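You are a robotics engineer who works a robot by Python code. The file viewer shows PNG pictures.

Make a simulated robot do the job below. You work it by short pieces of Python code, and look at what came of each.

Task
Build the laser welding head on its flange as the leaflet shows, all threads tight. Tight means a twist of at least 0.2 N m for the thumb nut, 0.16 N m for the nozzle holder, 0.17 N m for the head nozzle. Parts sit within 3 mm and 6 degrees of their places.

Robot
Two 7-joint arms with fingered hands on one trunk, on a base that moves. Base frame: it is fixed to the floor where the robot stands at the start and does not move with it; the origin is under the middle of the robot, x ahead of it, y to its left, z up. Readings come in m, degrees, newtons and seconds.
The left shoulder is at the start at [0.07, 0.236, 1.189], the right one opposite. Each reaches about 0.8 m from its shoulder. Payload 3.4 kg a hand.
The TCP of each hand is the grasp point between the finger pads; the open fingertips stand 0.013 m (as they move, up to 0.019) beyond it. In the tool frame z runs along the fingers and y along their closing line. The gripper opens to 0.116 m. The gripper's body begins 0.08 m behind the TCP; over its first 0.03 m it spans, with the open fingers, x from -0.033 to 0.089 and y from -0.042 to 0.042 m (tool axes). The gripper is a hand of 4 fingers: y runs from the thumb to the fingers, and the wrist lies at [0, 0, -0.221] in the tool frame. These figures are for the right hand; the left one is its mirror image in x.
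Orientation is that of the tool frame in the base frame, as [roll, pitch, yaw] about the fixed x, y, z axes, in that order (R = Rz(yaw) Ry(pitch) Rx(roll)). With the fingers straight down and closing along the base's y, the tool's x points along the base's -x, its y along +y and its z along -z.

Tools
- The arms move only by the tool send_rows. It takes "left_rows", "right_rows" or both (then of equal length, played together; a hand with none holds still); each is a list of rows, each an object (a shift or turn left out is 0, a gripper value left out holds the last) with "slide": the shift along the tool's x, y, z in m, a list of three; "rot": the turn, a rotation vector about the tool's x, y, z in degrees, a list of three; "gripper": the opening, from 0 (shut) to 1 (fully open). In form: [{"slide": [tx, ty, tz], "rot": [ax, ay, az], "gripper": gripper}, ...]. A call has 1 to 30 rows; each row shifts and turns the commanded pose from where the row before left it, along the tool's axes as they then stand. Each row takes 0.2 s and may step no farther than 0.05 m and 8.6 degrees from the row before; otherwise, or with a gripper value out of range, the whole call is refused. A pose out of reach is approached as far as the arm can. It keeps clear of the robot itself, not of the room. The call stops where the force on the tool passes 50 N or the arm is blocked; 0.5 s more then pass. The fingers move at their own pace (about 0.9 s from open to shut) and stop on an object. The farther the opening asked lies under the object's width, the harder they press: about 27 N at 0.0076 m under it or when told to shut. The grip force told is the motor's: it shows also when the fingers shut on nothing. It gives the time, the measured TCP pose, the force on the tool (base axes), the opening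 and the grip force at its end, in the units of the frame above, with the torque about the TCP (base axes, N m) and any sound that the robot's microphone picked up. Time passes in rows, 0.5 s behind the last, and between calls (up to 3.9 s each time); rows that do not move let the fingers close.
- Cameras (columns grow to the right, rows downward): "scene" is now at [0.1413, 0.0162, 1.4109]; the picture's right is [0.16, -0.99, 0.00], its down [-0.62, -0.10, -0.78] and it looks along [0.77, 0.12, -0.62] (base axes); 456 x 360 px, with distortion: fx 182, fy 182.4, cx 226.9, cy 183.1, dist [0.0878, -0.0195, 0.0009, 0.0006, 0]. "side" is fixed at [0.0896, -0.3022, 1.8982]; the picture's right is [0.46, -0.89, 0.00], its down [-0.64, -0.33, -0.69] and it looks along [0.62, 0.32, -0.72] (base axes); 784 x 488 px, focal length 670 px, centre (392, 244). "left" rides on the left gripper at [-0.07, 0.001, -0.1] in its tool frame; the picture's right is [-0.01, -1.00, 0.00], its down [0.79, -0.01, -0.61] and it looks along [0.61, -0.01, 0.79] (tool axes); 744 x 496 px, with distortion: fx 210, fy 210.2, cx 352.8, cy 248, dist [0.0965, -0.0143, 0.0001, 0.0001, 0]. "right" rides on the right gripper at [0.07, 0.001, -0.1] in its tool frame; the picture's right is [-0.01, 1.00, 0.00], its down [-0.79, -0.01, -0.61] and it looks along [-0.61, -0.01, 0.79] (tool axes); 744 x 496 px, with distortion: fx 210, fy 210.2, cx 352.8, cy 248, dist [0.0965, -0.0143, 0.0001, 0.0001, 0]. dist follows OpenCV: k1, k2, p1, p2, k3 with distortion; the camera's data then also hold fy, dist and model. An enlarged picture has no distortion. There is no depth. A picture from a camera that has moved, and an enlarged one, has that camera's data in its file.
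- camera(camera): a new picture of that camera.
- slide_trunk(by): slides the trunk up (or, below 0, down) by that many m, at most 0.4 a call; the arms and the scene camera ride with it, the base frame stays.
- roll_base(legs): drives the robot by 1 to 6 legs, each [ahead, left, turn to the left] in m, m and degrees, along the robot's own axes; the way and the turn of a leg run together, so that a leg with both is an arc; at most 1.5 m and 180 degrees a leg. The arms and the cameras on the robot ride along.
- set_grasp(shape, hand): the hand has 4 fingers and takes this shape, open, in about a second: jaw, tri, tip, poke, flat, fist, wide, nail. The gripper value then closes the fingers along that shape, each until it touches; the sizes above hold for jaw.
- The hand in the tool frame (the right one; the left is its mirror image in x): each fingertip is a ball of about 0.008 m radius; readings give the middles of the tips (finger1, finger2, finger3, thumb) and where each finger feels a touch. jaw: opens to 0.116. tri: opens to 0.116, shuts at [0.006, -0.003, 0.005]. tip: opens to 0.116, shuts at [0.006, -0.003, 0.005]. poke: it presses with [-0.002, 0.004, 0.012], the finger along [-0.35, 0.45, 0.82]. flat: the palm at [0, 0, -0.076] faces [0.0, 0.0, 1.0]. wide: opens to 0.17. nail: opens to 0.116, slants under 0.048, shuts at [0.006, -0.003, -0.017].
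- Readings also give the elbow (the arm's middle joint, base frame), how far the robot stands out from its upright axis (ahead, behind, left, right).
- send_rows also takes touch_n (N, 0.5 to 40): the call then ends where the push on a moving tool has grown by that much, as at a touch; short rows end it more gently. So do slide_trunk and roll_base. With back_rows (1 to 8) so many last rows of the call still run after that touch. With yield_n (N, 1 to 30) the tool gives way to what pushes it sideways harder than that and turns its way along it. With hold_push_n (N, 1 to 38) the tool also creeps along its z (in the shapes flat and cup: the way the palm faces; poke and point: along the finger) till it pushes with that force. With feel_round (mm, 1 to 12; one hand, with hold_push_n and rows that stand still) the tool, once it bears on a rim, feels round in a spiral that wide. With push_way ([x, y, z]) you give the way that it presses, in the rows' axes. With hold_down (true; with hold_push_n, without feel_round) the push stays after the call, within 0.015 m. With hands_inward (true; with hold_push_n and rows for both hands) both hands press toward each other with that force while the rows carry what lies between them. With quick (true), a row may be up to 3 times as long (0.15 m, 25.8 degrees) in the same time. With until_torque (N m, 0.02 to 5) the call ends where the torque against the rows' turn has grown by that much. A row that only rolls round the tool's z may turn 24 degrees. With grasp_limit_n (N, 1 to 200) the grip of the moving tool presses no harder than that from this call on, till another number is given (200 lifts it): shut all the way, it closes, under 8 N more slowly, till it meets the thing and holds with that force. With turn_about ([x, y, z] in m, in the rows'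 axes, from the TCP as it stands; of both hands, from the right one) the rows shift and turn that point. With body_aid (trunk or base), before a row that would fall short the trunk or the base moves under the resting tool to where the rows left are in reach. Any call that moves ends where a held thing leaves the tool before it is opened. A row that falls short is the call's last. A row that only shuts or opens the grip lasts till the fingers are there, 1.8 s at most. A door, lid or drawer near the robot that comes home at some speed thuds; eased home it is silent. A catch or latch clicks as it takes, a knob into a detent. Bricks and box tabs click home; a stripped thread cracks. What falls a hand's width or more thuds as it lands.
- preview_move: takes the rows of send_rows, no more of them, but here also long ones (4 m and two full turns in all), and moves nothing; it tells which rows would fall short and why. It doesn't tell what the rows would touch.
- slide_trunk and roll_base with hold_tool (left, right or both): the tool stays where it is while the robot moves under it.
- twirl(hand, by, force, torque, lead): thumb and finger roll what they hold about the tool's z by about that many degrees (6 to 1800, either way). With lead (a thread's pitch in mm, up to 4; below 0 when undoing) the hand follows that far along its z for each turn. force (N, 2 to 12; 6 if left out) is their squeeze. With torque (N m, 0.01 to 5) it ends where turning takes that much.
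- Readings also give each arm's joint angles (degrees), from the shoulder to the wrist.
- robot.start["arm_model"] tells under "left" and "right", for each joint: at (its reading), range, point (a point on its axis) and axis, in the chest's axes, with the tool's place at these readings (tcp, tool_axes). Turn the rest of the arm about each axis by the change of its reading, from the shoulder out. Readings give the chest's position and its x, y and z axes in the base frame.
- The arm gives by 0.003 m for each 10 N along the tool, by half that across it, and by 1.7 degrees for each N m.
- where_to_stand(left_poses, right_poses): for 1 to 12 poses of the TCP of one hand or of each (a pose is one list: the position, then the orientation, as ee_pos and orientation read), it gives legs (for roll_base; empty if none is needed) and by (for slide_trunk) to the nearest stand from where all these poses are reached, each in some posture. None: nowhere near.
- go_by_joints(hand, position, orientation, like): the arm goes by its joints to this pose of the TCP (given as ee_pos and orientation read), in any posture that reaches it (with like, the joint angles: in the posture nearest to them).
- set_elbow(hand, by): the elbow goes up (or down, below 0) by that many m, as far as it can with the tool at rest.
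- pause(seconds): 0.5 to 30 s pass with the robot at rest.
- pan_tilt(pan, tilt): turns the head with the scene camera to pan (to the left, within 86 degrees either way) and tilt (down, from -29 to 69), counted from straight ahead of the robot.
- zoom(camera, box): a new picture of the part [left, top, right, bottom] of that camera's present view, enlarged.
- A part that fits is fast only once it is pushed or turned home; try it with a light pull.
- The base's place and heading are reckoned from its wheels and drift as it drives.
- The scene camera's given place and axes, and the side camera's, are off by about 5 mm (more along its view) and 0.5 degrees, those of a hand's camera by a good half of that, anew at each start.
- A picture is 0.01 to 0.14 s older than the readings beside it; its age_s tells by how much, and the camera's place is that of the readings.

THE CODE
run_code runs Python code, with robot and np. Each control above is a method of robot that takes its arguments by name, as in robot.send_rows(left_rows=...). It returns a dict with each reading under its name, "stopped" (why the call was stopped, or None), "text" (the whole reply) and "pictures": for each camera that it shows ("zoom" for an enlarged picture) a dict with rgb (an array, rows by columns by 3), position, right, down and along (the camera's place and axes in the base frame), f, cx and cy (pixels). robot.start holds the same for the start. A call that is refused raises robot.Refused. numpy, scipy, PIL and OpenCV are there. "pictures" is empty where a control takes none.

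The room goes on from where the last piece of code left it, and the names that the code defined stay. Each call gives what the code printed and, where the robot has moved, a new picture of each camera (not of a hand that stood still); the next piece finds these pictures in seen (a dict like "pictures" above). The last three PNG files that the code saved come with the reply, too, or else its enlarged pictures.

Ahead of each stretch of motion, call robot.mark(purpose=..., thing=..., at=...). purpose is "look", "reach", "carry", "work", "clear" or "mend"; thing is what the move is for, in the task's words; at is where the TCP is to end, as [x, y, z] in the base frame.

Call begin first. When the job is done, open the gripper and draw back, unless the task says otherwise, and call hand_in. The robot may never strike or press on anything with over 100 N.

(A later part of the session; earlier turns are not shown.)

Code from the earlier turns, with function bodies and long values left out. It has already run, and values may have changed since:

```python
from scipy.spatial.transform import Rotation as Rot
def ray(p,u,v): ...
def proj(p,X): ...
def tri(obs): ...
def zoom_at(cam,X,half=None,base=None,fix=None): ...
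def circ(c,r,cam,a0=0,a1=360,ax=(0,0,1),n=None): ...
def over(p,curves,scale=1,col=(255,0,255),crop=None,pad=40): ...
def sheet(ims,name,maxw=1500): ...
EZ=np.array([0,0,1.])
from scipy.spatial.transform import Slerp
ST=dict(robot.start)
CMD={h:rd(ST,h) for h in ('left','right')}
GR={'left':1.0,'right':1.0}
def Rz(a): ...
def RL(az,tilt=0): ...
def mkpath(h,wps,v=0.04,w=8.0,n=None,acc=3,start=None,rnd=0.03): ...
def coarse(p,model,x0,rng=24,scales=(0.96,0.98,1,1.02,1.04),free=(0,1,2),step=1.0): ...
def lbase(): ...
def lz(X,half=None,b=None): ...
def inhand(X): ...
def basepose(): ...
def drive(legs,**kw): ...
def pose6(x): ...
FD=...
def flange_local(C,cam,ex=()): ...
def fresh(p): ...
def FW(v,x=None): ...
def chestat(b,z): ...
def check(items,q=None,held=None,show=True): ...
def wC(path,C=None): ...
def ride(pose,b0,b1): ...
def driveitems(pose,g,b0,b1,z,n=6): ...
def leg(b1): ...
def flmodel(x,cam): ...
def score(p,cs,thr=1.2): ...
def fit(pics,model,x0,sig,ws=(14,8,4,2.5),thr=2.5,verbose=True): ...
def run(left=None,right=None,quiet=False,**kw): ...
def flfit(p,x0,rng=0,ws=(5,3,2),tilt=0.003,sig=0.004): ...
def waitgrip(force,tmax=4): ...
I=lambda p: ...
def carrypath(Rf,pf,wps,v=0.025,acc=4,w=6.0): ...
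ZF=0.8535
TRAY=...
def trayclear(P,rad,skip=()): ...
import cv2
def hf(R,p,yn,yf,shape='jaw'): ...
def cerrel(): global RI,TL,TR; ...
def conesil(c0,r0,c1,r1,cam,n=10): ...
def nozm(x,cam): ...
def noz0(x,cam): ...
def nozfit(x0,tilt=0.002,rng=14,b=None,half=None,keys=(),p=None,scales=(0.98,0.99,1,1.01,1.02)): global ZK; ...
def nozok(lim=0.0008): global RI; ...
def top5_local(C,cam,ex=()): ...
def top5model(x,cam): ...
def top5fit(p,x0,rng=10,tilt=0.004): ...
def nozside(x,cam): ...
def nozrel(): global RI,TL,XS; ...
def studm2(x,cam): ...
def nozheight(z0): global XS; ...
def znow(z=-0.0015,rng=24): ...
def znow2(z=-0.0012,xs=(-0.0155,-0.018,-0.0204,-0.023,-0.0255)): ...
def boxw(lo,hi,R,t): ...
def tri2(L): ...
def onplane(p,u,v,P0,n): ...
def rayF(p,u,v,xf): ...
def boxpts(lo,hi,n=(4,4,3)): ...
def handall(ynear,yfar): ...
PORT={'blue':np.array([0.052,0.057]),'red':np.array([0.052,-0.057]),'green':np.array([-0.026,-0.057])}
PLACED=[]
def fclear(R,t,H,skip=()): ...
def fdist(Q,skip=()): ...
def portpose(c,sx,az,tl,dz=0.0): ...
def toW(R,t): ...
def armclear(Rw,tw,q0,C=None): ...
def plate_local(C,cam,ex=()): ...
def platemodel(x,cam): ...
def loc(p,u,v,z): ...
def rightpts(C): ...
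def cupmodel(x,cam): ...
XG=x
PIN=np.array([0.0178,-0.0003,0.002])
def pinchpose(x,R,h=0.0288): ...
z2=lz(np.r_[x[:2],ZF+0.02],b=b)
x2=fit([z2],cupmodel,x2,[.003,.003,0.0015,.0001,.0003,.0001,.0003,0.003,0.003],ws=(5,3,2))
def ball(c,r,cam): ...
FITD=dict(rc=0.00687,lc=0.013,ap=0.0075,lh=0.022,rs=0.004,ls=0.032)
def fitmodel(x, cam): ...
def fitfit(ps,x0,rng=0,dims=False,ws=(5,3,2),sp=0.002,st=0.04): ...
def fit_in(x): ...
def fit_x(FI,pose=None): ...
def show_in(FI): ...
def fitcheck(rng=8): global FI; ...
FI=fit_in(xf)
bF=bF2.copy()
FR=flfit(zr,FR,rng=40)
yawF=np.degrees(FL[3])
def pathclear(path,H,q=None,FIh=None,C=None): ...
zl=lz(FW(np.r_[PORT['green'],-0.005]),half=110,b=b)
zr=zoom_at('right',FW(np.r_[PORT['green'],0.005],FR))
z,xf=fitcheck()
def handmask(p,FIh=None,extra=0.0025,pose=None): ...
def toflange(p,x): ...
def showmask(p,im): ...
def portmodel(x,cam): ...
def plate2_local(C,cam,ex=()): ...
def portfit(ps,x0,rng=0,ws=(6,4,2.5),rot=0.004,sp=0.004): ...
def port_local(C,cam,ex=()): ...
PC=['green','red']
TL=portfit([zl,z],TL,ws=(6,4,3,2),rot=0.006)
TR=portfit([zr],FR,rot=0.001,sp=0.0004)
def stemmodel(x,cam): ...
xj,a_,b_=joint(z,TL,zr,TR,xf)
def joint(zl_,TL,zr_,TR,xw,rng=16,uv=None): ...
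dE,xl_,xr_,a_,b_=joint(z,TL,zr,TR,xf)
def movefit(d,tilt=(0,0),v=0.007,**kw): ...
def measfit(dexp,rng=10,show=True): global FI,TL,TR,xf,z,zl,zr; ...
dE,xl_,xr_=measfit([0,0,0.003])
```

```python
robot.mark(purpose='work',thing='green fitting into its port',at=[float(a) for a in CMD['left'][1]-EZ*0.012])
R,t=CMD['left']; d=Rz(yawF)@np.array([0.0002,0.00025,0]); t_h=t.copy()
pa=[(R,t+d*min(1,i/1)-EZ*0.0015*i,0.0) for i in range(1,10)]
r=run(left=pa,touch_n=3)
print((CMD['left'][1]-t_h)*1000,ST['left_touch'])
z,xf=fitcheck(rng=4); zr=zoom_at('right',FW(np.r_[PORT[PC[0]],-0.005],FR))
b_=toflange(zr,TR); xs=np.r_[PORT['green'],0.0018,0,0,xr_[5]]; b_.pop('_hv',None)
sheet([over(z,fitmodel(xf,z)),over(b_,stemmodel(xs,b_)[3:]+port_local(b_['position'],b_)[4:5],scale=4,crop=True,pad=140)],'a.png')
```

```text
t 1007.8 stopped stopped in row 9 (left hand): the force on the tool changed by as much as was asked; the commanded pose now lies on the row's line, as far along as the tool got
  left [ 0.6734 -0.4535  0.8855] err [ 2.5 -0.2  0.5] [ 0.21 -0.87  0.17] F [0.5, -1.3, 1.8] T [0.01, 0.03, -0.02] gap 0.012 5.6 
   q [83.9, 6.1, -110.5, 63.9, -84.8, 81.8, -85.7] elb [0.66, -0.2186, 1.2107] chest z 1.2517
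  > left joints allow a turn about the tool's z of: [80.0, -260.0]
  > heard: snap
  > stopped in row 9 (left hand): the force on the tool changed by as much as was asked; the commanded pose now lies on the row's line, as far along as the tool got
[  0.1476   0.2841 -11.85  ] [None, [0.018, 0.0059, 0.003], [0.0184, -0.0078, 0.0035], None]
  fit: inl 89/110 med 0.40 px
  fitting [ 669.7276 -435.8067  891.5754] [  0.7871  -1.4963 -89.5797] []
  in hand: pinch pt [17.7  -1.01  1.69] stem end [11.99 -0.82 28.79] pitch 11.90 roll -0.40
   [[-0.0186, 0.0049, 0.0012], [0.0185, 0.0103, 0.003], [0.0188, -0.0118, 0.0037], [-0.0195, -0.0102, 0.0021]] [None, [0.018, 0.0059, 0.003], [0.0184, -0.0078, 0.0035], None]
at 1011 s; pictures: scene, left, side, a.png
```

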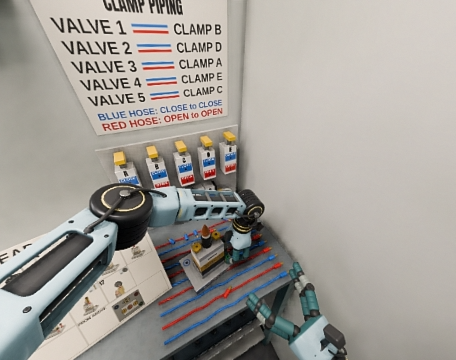

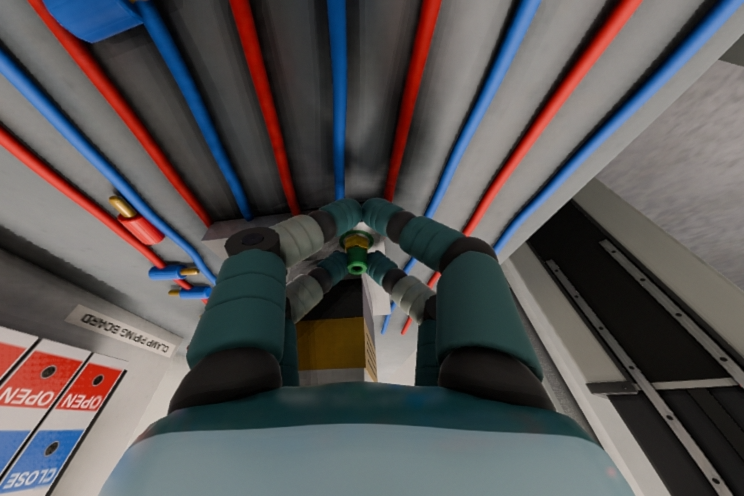

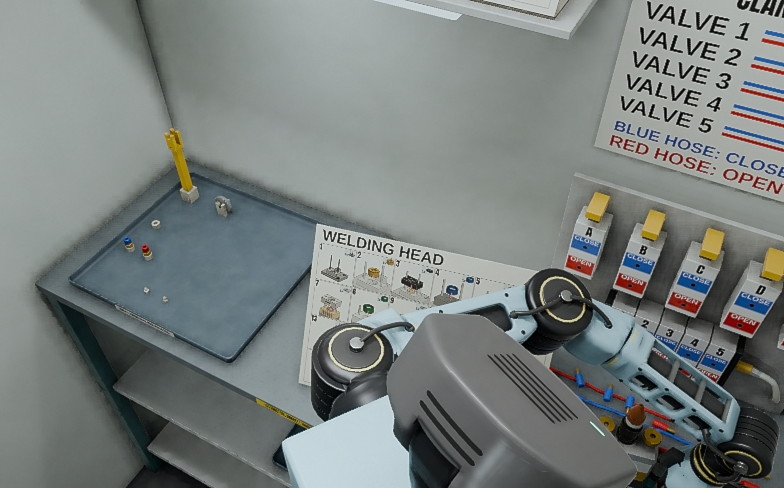

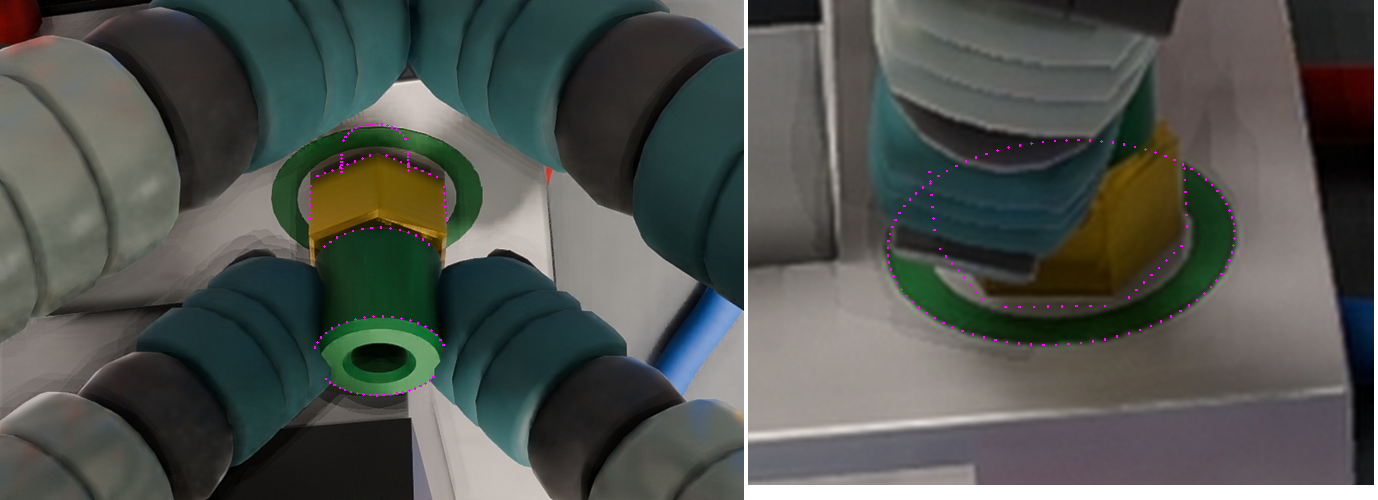

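```python
R,t=CMD['left']; t_s=t.copy()
r=run(left=[(R,t-EZ*0.0005*i,0.0) for i in range(1,6)],touch_n=4)
print((CMD['left'][1]-t_s)*1000,ST['left_touch'])
z,xf=fitcheck(rng=4); zr=zoom_at('right',FW(np.r_[PORT[PC[0]],-0.005],FR))
b_=toflange(zr,TR); b_.pop('_hv',None)
sheet([over(z,fitmodel(xf,z)),over(b_,stemmodel(xs,b_)[3:]+port_local(b_['position'],b_)[4:5],scale=4,crop=True,pad=140)],'a.png')
```

```text
t 1014.4 stopped None
  left [ 0.674  -0.4544  0.885 ] err [ 3.1 -1.1  2.5] [ 0.31 -0.77  0.3 ] F [0.3, 0.7, 3.9] T [0.05, 0.0, 0.01] gap 0.012 6.7 
   q [83.7, 5.9, -110.5, 63.5, -84.9, 81.8, -85.8] elb [0.6634, -0.2224, 1.2126] chest z 1.2518
  > left joints allow a turn about the tool's z of: [80.0, -260.0]
[ 0.   0.  -2.5] [None, [0.0178, 0.0051, 0.0031], [0.0178, -0.0079, 0.0035], None]
  fit: inl 86/110 med 0.40 px
  fitting [ 669.7591 -435.7445  889.6769] [  0.848   -1.3579 -89.6079] []
  in hand: pinch pt [17.89 -1.    1.11] stem end [12.12 -0.83 28.2 ] pitch 12.04 roll -0.34
   [[-0.0186, 0.0049, 0.0012], [0.0185, 0.0103, 0.003], [0.0188, -0.0118, 0.0037], [-0.0195, -0.0102, 0.0021]] [None, [0.0178, 0.0051, 0.0031], [0.0178, -0.0079, 0.0035], None]
at 1017 s; pictures: scene, side, a.png
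```

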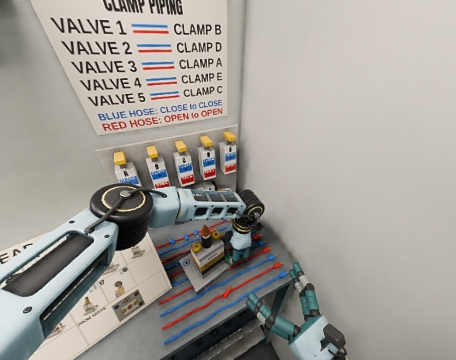

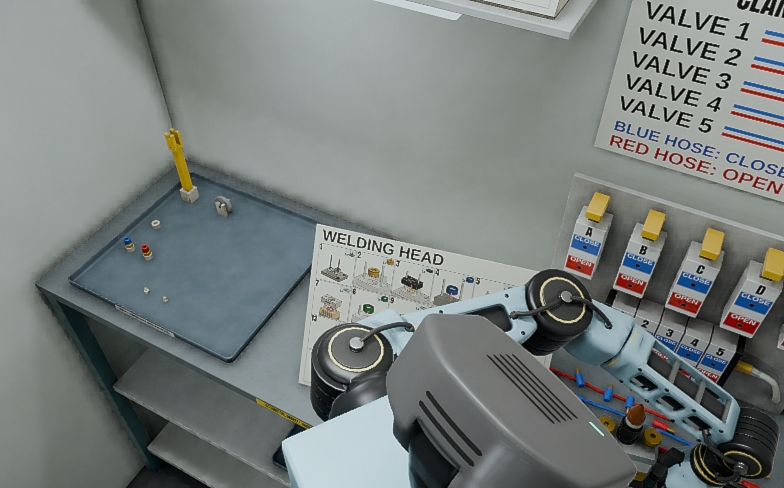

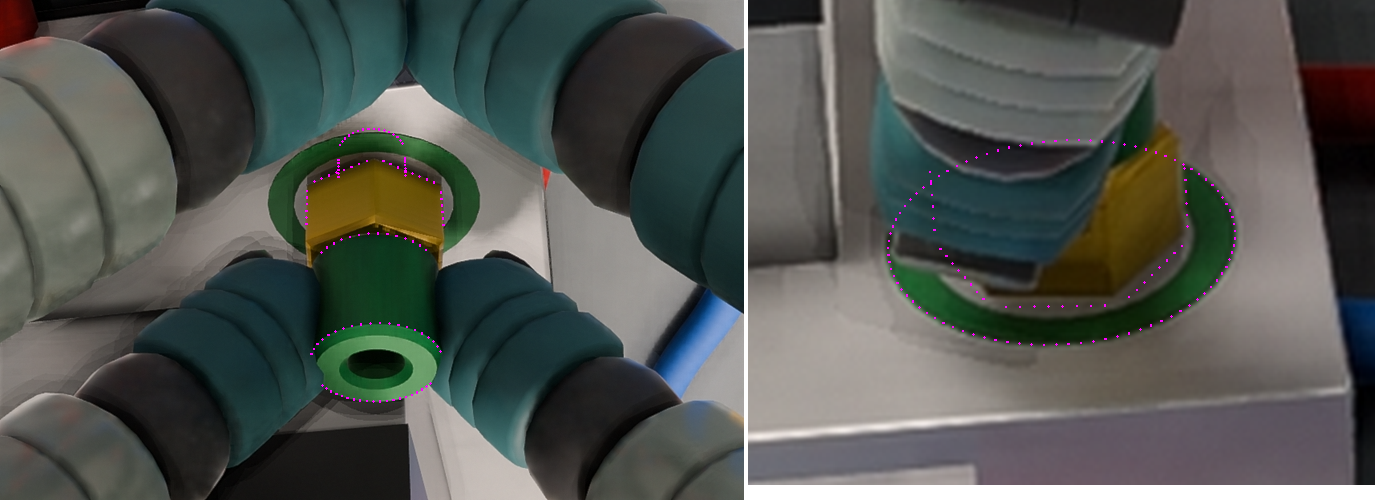

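```python
R,t=CMD['left']
r=run(left=[(R,t+EZ*0.001*i,0.0) for i in (1.5,3,4,5,5,5,5)])
print(r.get('left_mean force'))
zr=zoom_at('right',FW(np.r_[PORT[PC[0]],-0.005],FR)); b_=toflange(zr,TR); b_.pop('_hv',None)
sheet([over(b_,stemmodel(xs,b_)[3:]+port_local(b_['position'],b_)[4:5],scale=4,crop=True,pad=140)],'a.png')
```

```text
t 1020.8 stopped None
  left [ 0.6734 -0.4556  0.8868] err [ 2.5 -2.3 -0.7] [ 0.21 -0.87  0.07] F [0.6, -0.4, -2.9] T [-0.04, 0.0, 0.02] gap 0.0119 6.1 
   q [84.1, 6.3, -110.4, 64.4, -84.8, 81.8, -85.5] elb [0.6649, -0.219, 1.2143] chest z 1.2517
  > left joints allow a turn about the tool's z of: [80.0, -260.0]
[0.32, -1.05, -2.88]
at 1022 s; pictures: scene, side, a.png
```

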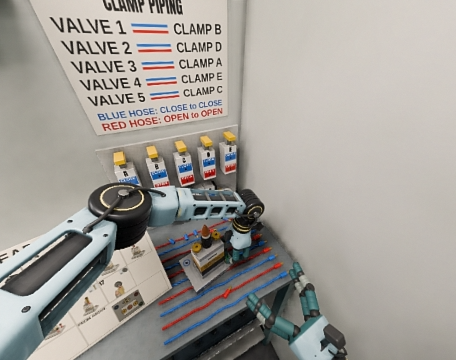

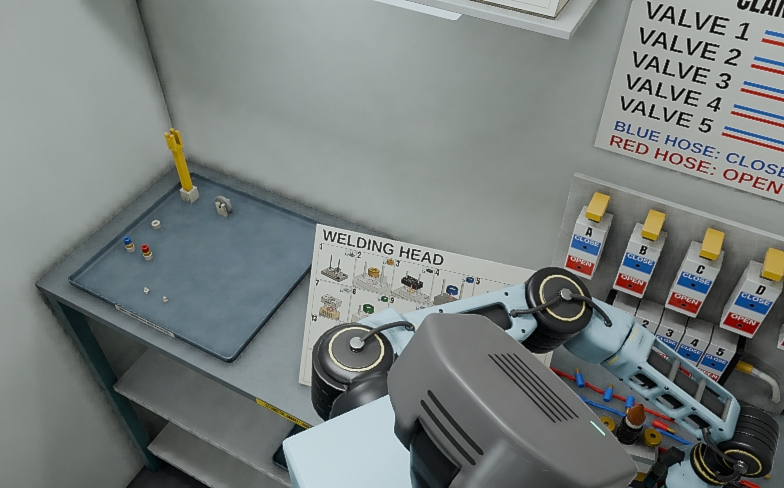

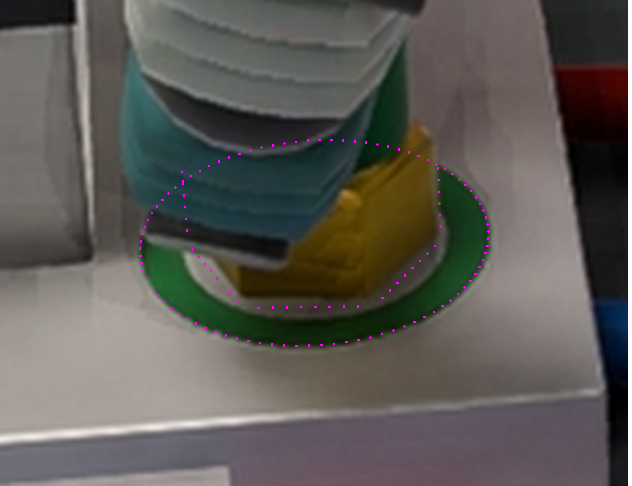

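```python
PLACED.append('green')
R,t=CMD['left']; Rr=RL(-64,-10)
g0=GR['left']; GR['left']=0.18
pa=mkpath('left',[(R,t+[0,-0.003,0.025],0.2),(R,t+[-0.012,-0.026,0.14],0.24),(RL(-80,-12),[0.635,-0.425,1.115],0.26),(RL(-70,-10),[0.625,-0.33,1.125],0.26)],v=0.035,rnd=0.025); GR['left']=g0
pa=[(R,t-EZ*0.0015,0.18),(R,t-EZ*0.0015,0.18)]+pa
q=pathclear(pa[3:],handall([0.0196],[0.0196]))
b0=basepose(); zc=ST['chest position'][2]; bT=np.array([0.225,0.15,-30.])
q=check(driveitems(pa[-1][:2],0.26,b0,bT,zc),q)
st=ride(pa[-1][:2],b0,bT); pr=pinchpose(np.r_[TRAY['fitr'],ZF],Rr)
def topick3(R,p,g,wps,start=None,up=0.04,v=0.04):
    st=start or CMD['left']; sl=Slerp([0,1],Rot.from_matrix([st[0],R]))
    P=[st[1]]+[np.array(a) for a in wps]+[p+EZ*up]; d=np.r_[0,np.cumsum([np.linalg.norm(a-b) for a,b in zip(P[1:],P[:-1])])]; d/=d[-1]
    return mkpath('left',[(sl(s).as_matrix(),a,g) for s,a in zip(d[1:],P[1:])]+[(R,p,g)],start=start,v=v)
pb=topick3(Rr,pr+EZ*0.03,0.26,[[0.625,0.19,1.12],[0.665,0.40,1.05]],start=st)
q=check(wC(pb,chestat(bT,zc)),q)
print(pr,{k:round(v*1000) for k,v in trayclear(*hf(Rr,pr,[0.008,0.024],[0.0135,0.024]),skip=('fitr',)).items()})
```

```text
12 ik 0.0 [111.  40. -96. 112. -66.  98. -52.] {'stack': (8.1, 0), 'nuts': (18.9, 2), 'nozzle': (36.3, 0), 'plate': (35.7, 0), 'green': (21.7, 0)}
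n 6 ik err 0.0 dq 0 qmin [111.  39. -96. 112. -66.  99. -53.] qmax [111.  39. -96. 112. -66.  99. -53.] end [111.  39. -96. 112. -66.  99. -53.] 
   {'hand-stack': (0.037, 0)}
n 19 ik err 0.0 dq 8 qmin [ 102.   42. -118.   98. -107.   81. -143.] qmax [113. 123. -96. 136. -66. 109. -53.] end [ 103.  120. -118.   98. -107.   81. -142.] 
   {'hand-bench': (0.042, 18)}
[0.705  0.6005 0.8812] {'fitb': 27, 'wheel': 99, 'arm': 103, 'floor': 13, 'wallB': 231, 'wallL': 124, 'rimB': 194, 'rimL': 62, 'rimF': 78}
at 1022 s; pictures: none, as the robot has not moved
```

```python
robot.mark(purpose='clear',thing='green fitting',at=[float(a) for a in pa[-1][1]])
r=run(left=pa)
zg=zoom_at('right',FW(np.r_[PORT['green'],-0.005],FR))
bT=np.array([0.225,0.165,-30.])
robot.mark(purpose='reach',thing='red fitting',at=[float(a) for a in pr])
drive([leg(bT)])
pb=topick3(Rr,pr+EZ*0.03,0.26,[[0.625,0.19,1.12],[0.665,0.40,1.05]])
r=run(left=pb)
b=lbase(); z=lz(np.r_[TRAY['fitr'],ZF+0.02],b=b)
x0=np.r_[TRAY['fitr'],ZF,XG[3:7],0,0]
x=coarse(z,cupmodel,x0,rng=80,scales=(0.96,1,1.04),free=(0,1),step=2)
x=fit([z],cupmodel,x,[.003,.003,0.0005,.0001,.0003,.0001,.0003,0.005,0.005],ws=(6,4,3,2)); print(x*1000)
sheet([I(zg),over(z,cupmodel(x,z))],'a.png')
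```

```text
t 1026.7 stopped None
  left [ 0.6241 -0.3309  1.1267] err [-0.9 -0.9  1.7] [ 0.17 -0.77 -0.34] F [-0.6, -0.2, 0.7] T [0.02, 0.01, -0.01] gap 0.0298 0.0 
   q [110.9, 38.4, -95.3, 112.1, -66.5, 99.2, -51.4] elb [0.7044, -0.0735, 1.3298] chest z 1.2507
  > left joints allow a turn about the tool's z of: [120.0, -250.0]
t 1029.6 stopped None
  left [0.6117 0.0913 1.1259] err [0. 0. 0.] [ 0.3  -0.62  0.09] F [0.0, 0.3, 0.7] T [0.01, -0.01, -0.02] gap 0.0298 0.1 
   q [110.9, 38.5, -95.4, 112.2, -66.3, 99.2, -50.9] elb [0.6623, 0.3578, 1.3331] chest z 1.2499
  base [0.2266, 0.1652, -29.6] out [0.473, 0.263, 0.446, 0.462] [0.226, 0.168, 1.2499] -29.73
t 1033.8 stopped None
  left [0.7048 0.602  0.915 ] err [-0.2  1.5  3.8] [ 0.21 -0.66  0.28] F [-0.8, 0.3, 0.2] T [0.0, -0.02, 0.01] gap 0.0299 0.0 
   q [93.4, 118.5, -112.8, 101.9, -104.2, 77.1, -137.0] elb [0.4359, 0.6099, 1.2381] chest z 1.2518
  > left joints allow a turn about the tool's z of: [30.0, -330.0]
  fit: inl 102/108 med 0.38 px
[694.9395 618.7981 853.4153   8.804   10.2851   6.891   32.6868  13.4194   6.706 ]
at 1034 s; pictures: scene, right, left, side, a.png
```

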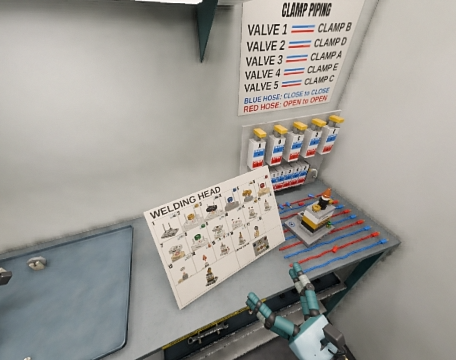

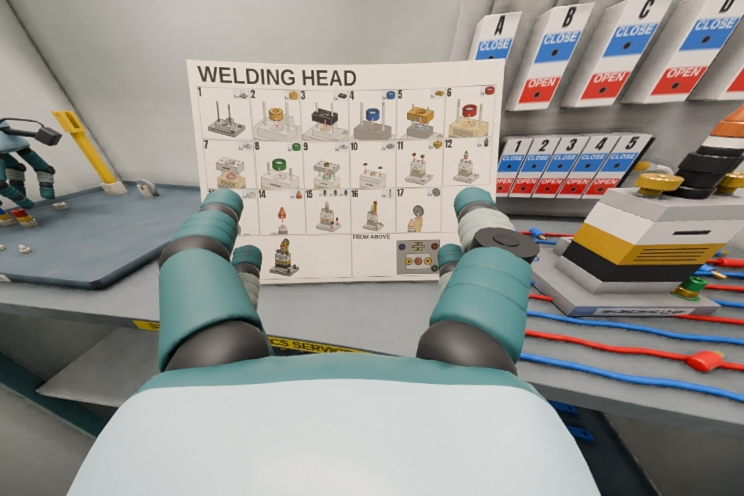

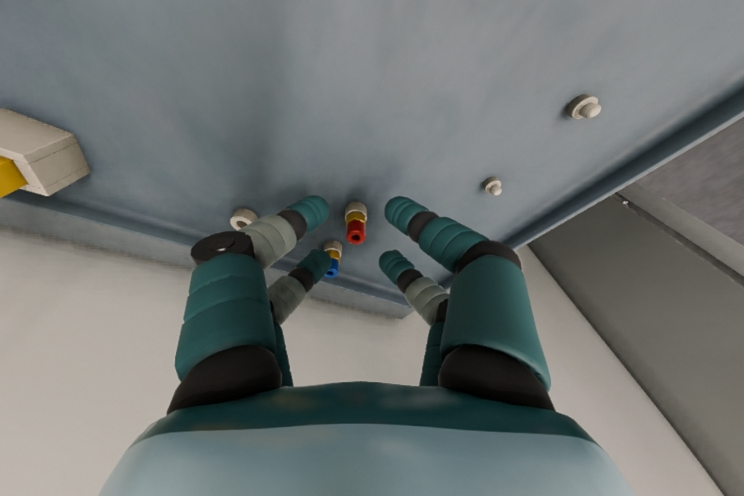

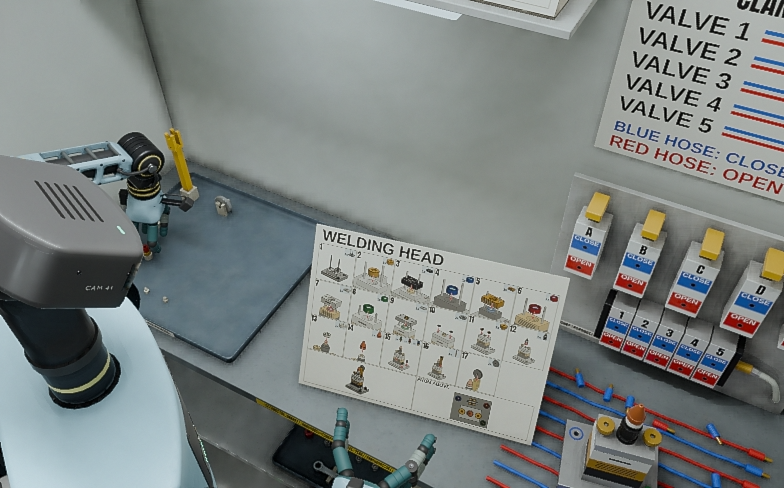

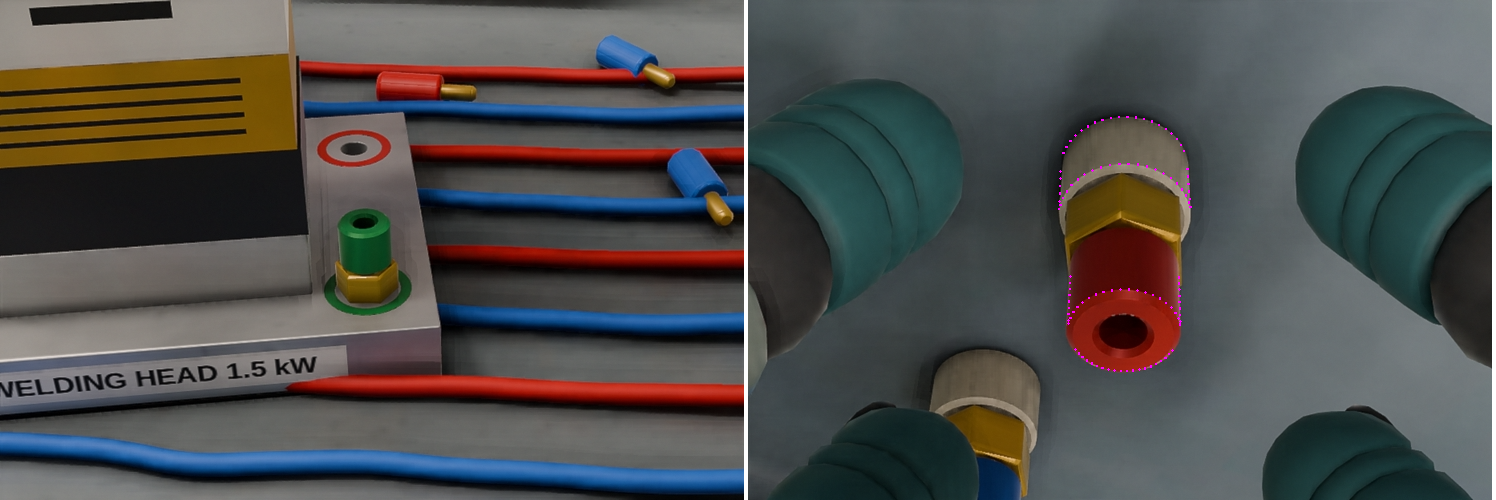

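```python
def fitdown(key,Rg,x):
    global x2,z2
    d=x[:2]-np.array(TRAY[key])
    for k in TRAY: TRAY[k]=tuple(np.array(TRAY[k])+d)
    pg=pinchpose(x,Rg)
    print(pg,{k:round(v*1000) for k,v in trayclear(*hf(Rg,pg,[0.008,0.022],[0.0135,0.022]),skip=(key,)).items()})
    t0=CMD['left'][1]
    r=run(left=mkpath('left',[(Rg,pg+EZ*0.016+(t0-pg)*np.array([.1,.1,0]),0.25),(Rg,pg,0.22)],v=0.012,rnd=0.008),touch_n=6)
    z2=lz(np.r_[x[:2],ZF+0.02])
    x2=coarse(z2,cupmodel,x,rng=30,scales=(0.98,1,1.02),free=(0,1),step=1)
    x2=fit([z2],cupmodel,x2,[.003,.003,0.001,.0001,.0003,.0001,.0003,0.003,0.003],ws=(5,3,2)); print(x2*1000)
    print(inhand(np.r_[x2[:2],x2[2]+0.0288]+np.r_[x2[7:9]*0.016,0])*1000)
    sheet([over(z2,cupmodel(x2,z2))],'a.png')
fitdown('fitr',Rr,x)
```

```text
[0.703  0.6029 0.8811] {'fitb': 27, 'wheel': 100, 'arm': 104, 'floor': 12, 'wallB': 233, 'wallL': 122, 'rimB': 197, 'rimL': 60, 'rimF': 77}
t 1036.4 stopped None
  left [0.7038 0.6039 0.8856] err [0.8 1.  4.5] [ 0.21 -0.66  0.08] F [-0.2, 0.4, 0.2] T [-0.03, 0.0, 0.0] gap 0.0265 0.2 
   q [92.5, 116.6, -116.9, 99.9, -104.1, 72.1, -136.3] elb [0.4429, 0.6078, 1.2298] chest z 1.2473
  > left joints allow a turn about the tool's z of: [30.0, -330.0]
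  fit: inl 101/108 med 0.25 px
[696.175  619.7711 852.7215   8.7474  10.2624   6.8768  32.607   15.6648   7.8815]
[18.0108  1.5176  2.7416]
at 1036 s; pictures: scene, left, side, a.png
```

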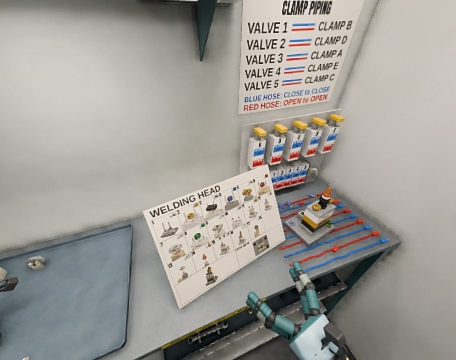

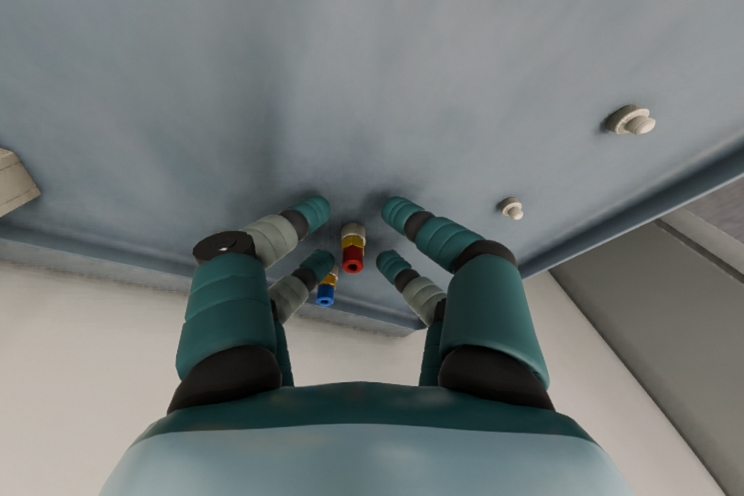

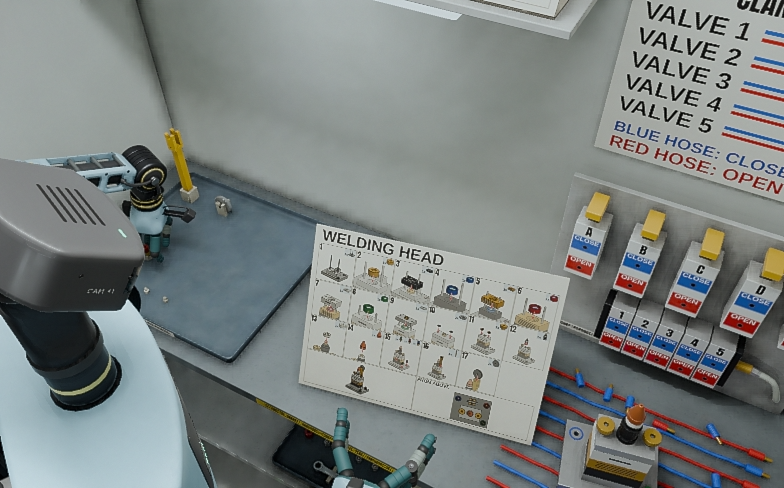

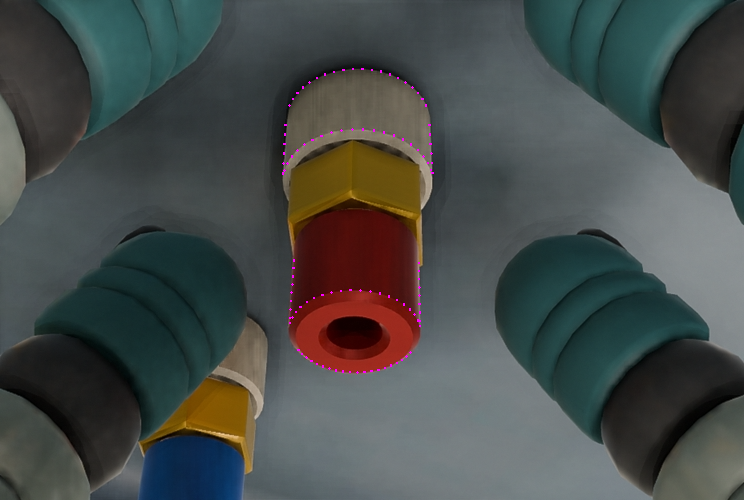

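```python
def fitgrab(name,at):
    global FI,z,xf
    R,t=CMD['left']; e=inhand(np.r_[x2[:2],x2[2]+0.0288]+np.r_[x2[7:9]*0.016,0])-PIN
    t1=t+R@(e*np.array([1.0,0.8,0.8]))
    r=run(left=[(R,(t+t1)/2,0.2),(R,t1,0.16),(R,t1,0.0)]+[(R,t1,0.0)]*5,grasp_limit_n=6)
    waitgrip(6)
    tc=ST['left_touch']
    if tc[1] is None or tc[2] is None or ST['left_finger_gap']<0.008: print('no grip'); return
    robot.mark(purpose='carry',thing=name,at=at)
    r=run(left=mkpath('left',[(R,t1+EZ*0.026)],v=0.007))
    T0=np.r_[x2[:2],x2[2]+0.0327+0.026]; z=lz(T0-EZ*0.015); e=np.array(z['position'])-T0; ph=np.arctan2(e[1],e[0]); best=None
    for dp in np.radians([-20,-10,0,10,20,30]):
        z.pop('_hv',None); x=coarse(z,fitmodel,np.r_[T0,0,0,ph+dp],rng=14,scales=(1,)); s=score(z,fitmodel(x,z))
        if best is None or s>best[0]: best=(s,x)
    xf=fitfit([z],best[1],sp=0.001,st=0.03,ws=(6,4,3,2)); FI=fit_in(xf); show_in(FI); print(ST['left_fingertips'],ST['left_touch'])
    sheet([over(z,fitmodel(xf,z))],'a.png')
fitgrab('red fitting',[0.755,-0.44,0.885])
```

```text
t 1043.3 stopped None
  left [0.7055 0.6052 0.8833] err [1.3 1.4 2.8] [ 0.21 -0.66  0.18] F [-0.9, -0.2, -0.5] T [-0.01, -0.01, 0.0] gap 0.0138 6.0 
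   q [92.5, 116.3, -117.1, 99.3, -103.9, 71.8, -136.5] elb [0.4431, 0.6096, 1.2295] chest z 1.2473
  > left joints allow a turn about the tool's z of: [30.0, -330.0]
  grip 6.0 waited 0 [[-0.019, 0.0074, 0.0014], [0.019, 0.0127, 0.0038], [0.0189, -0.0122, 0.0038], [-0.0197, -0.01, 0.0023]] [None, [0.0187, 0.0077, 0.0036], [0.0186, -0.0073, 0.0036], None]
t 1045.6 stopped None
  left [0.7055 0.6036 0.9111] err [ 1.3 -0.2  4.6] [ 0.17 -0.57  0.2 ] F [-0.1, 0.5, 0.1] T [-0.01, 0.0, 0.02] gap 0.0138 6.5 
   q [94.8, 118.9, -114.0, 101.6, -104.7, 77.2, -137.5] elb [0.434, 0.6068, 1.2301] chest z 1.2509
  > left joints allow a turn about the tool's z of: [30.0, -330.0]
  fit: inl 65/110 med 0.36 px
  fitting [696.8475 619.184  912.0374] [ -0.2103  -0.0539 -68.6401] []
  in hand: pinch pt [17.06  0.15  1.59] stem end [12.22  0.25 28.87] pitch 10.04 roll -0.21
[[-0.019, 0.0074, 0.0014], [0.019, 0.0127, 0.0038], [0.0189, -0.0122, 0.0038], [-0.0197, -0.01, 0.0023]] [None, [0.0179, 0.0059, 0.004], [0.0191, -0.0066, 0.0037], None]
at 1047 s; pictures: scene, left, side, a.png
```

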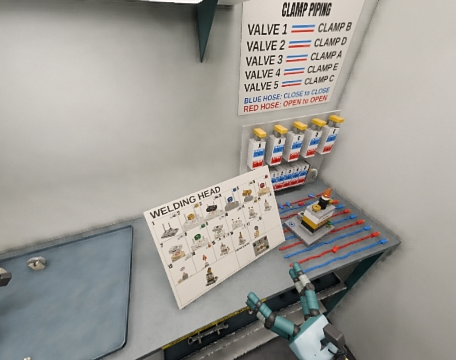

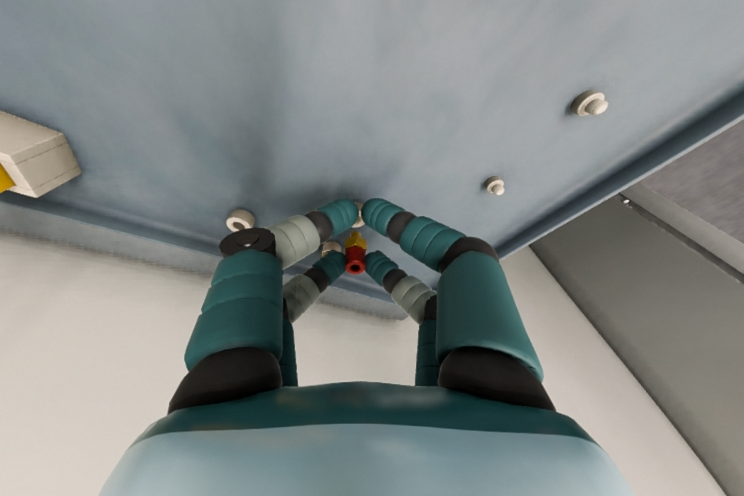

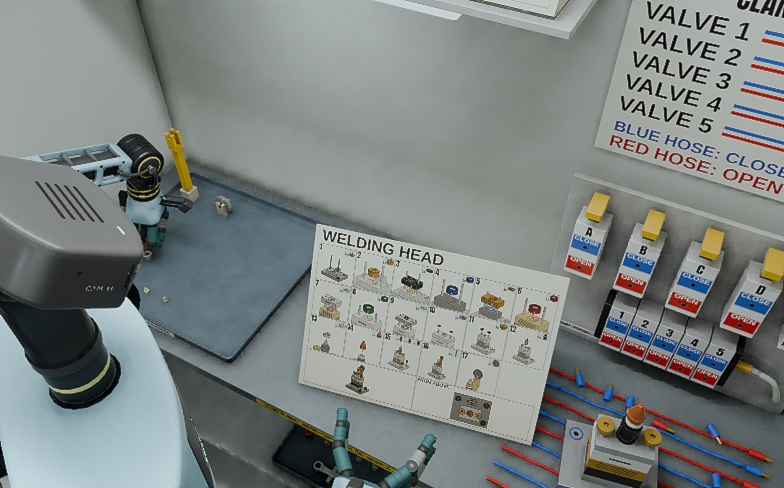

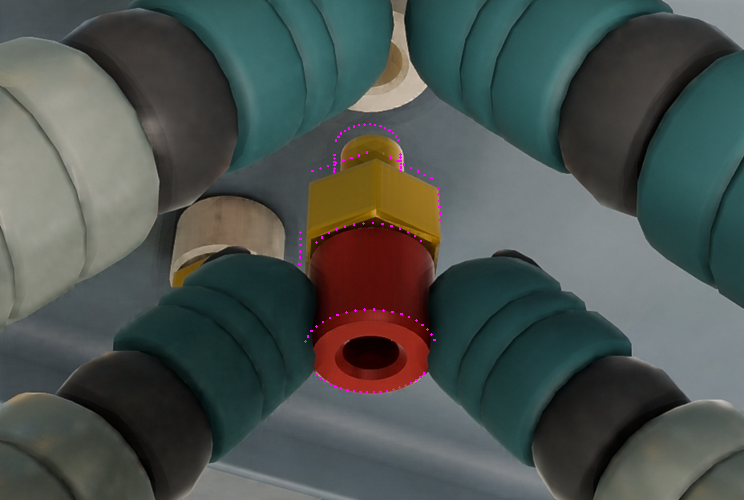

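```python
def fitmulti(z,x0):
    best=None; e=np.array(z['position'])-x0[:3]; ph=np.arctan2(e[1],e[0]); u=np.array([np.cos(ph),np.sin(ph)])
    for tl in (-0.06,-0.03,0,0.03,0.06):
        for dp in np.radians([-20,0,20]):
            z.pop('_hv',None); x=np.r_[x0[:3],x0[3:5]+u*tl,ph+dp]; x=coarse(z,fitmodel,x,rng=6,scales=(1,))
            x=fit([z],fitmodel,x,[.001,.001,.001,.04,.04,.2],ws=(6,3,2),thr=2.0,verbose=False); s=score(z,fitmodel(x,z))
            if best is None or s>best[0]: best=(s,x)
    print('  score',best[0]); return fitfit([z],best[1],sp=0.001,st=0.03,ws=(3,2))
xf=fitmulti(z,xf); FI=fit_in(xf); show_in(FI)
sheet([over(z,fitmodel(xf,z),scale=2)],'a.png')
```

```text
score 0.8909090909090909
  fit: inl 100/110 med 0.30 px
  fitting [695.4397 621.7461 909.7886] [  1.3698  -1.2955 -66.6383] []
  in hand: pinch pt [19.67 -0.06  4.34] stem end [15.7  -0.38 31.75] pitch 8.24 roll 0.66
at 1047 s; pictures: a.png
```

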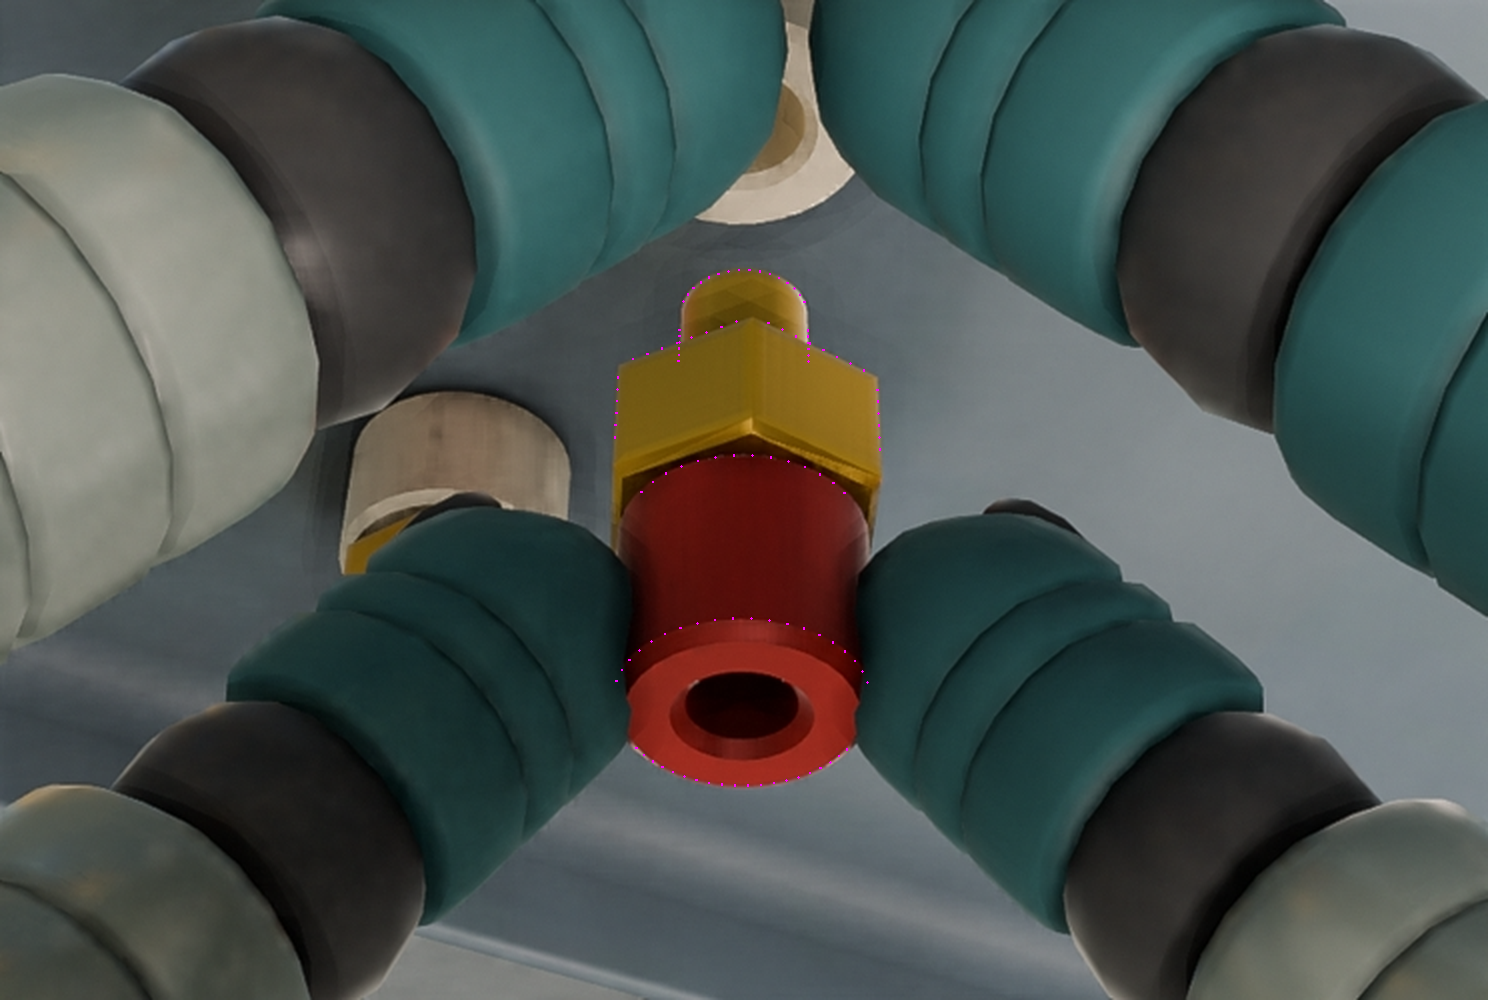

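```python
TRAY.pop('fitr',None); t0=CMD['left'][1]
pc=carrypath(RL(-66,-10),[0.625,-0.33,1.125],[t0+[-.008,-.012,.03],[0.665,0.44,1.0],[0.64,0.31,1.07],[0.622,0.19,1.11]],v=0.026)
print(len(pc),pc[-1][1]); q=check(wC(pc)); q=check(driveitems(pc[-1][:2],0.0,basepose(),bF,ST['chest position'][2]),q)
r=run(left=pc)
z,xf=fitcheck(rng=4)
if ST['left_finger_gap']>0.008 and abs(FI[1][0]-0.0203)<0.002:
    drive([leg(bF)])
    zr=zoom_at('right',FW([0,0,0.047],FR),half=90); FR0=FR.copy()
    FR=flfit(zr,FR,rng=40)
    sheet([over(z,fitmodel(xf,z)),over(zr,flmodel(FR,zr))],'a.png')
```

```text
27 [0.6108 0.086  1.125 ]
n 27 ik err 0.0 dq 6 qmin [  95.   38. -114.  101. -104.   78. -137.] qmax [107. 121. -92. 137. -68. 105. -48.] end [107.  38. -92. 110. -68. 101. -48.] 
   {'hand-bench': (0.043, 0)}
n 6 ik err 0.0 dq 1 qmin [107.  38. -92. 111. -68. 101. -47.] qmax [107.  38. -92. 111. -68. 101. -47.] end [107.  38. -92. 111. -68. 101. -47.] 
   {'hand-stack': (0.038, 5)}
t 1055.6 stopped None
  left [0.6106 0.0847 1.1244] err [-0.2 -1.3 -0.6] [ 0.53 -0.94  0.01] F [0.1, 0.3, -0.1] T [-0.01, -0.03, 0.0] gap 0.0138 5.4 
   q [106.5, 37.5, -91.1, 111.3, -68.4, 101.5, -45.9] elb [0.669, 0.3509, 1.3156] chest z 1.2501
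  > left joints allow a turn about the tool's z of: [130.0, -250.0]
  fit: inl 97/110 med 0.33 px
  fitting [ 601.1468  103.1701 1128.2596] [  1.4162  -1.4451 -64.5957] []
  in hand: pinch pt [19.37  0.02  4.27] stem end [15.49 -0.24 31.69] pitch 8.05 roll 0.52
   [[-0.019, 0.0074, 0.0014], [0.0191, 0.0124, 0.0041], [0.0189, -0.0122, 0.0038], [-0.0197, -0.01, 0.0023]] [None, [0.0182, 0.0071, 0.004], [0.0186, -0.0052, 0.0047], None]
t 1060.6 stopped None
  left [ 0.6197 -0.3337  1.1244] err [0. 0. 0.] [ 0.53 -0.95  0.  ] F [-0.5, 0.2, -0.3] T [0.0, 0.01, 0.03] gap 0.0138 5.8 
   q [106.6, 37.5, -91.1, 111.2, -68.4, 101.6, -46.0] elb [0.7051, -0.0742, 1.318] chest z 1.2512
  base [0.2438, -0.2147, -35.3] out [0.48, 0.263, 0.438, 0.464] [0.2462, -0.2172, 1.2512] -35.32
  flange [ 687.7719 -372.4889  890.1209] [11.93    0.1005 -0.1556] top [ 0.1863 -0.2369] sc 0.62
at 1062 s; pictures: scene, right, left, side, a.png
```

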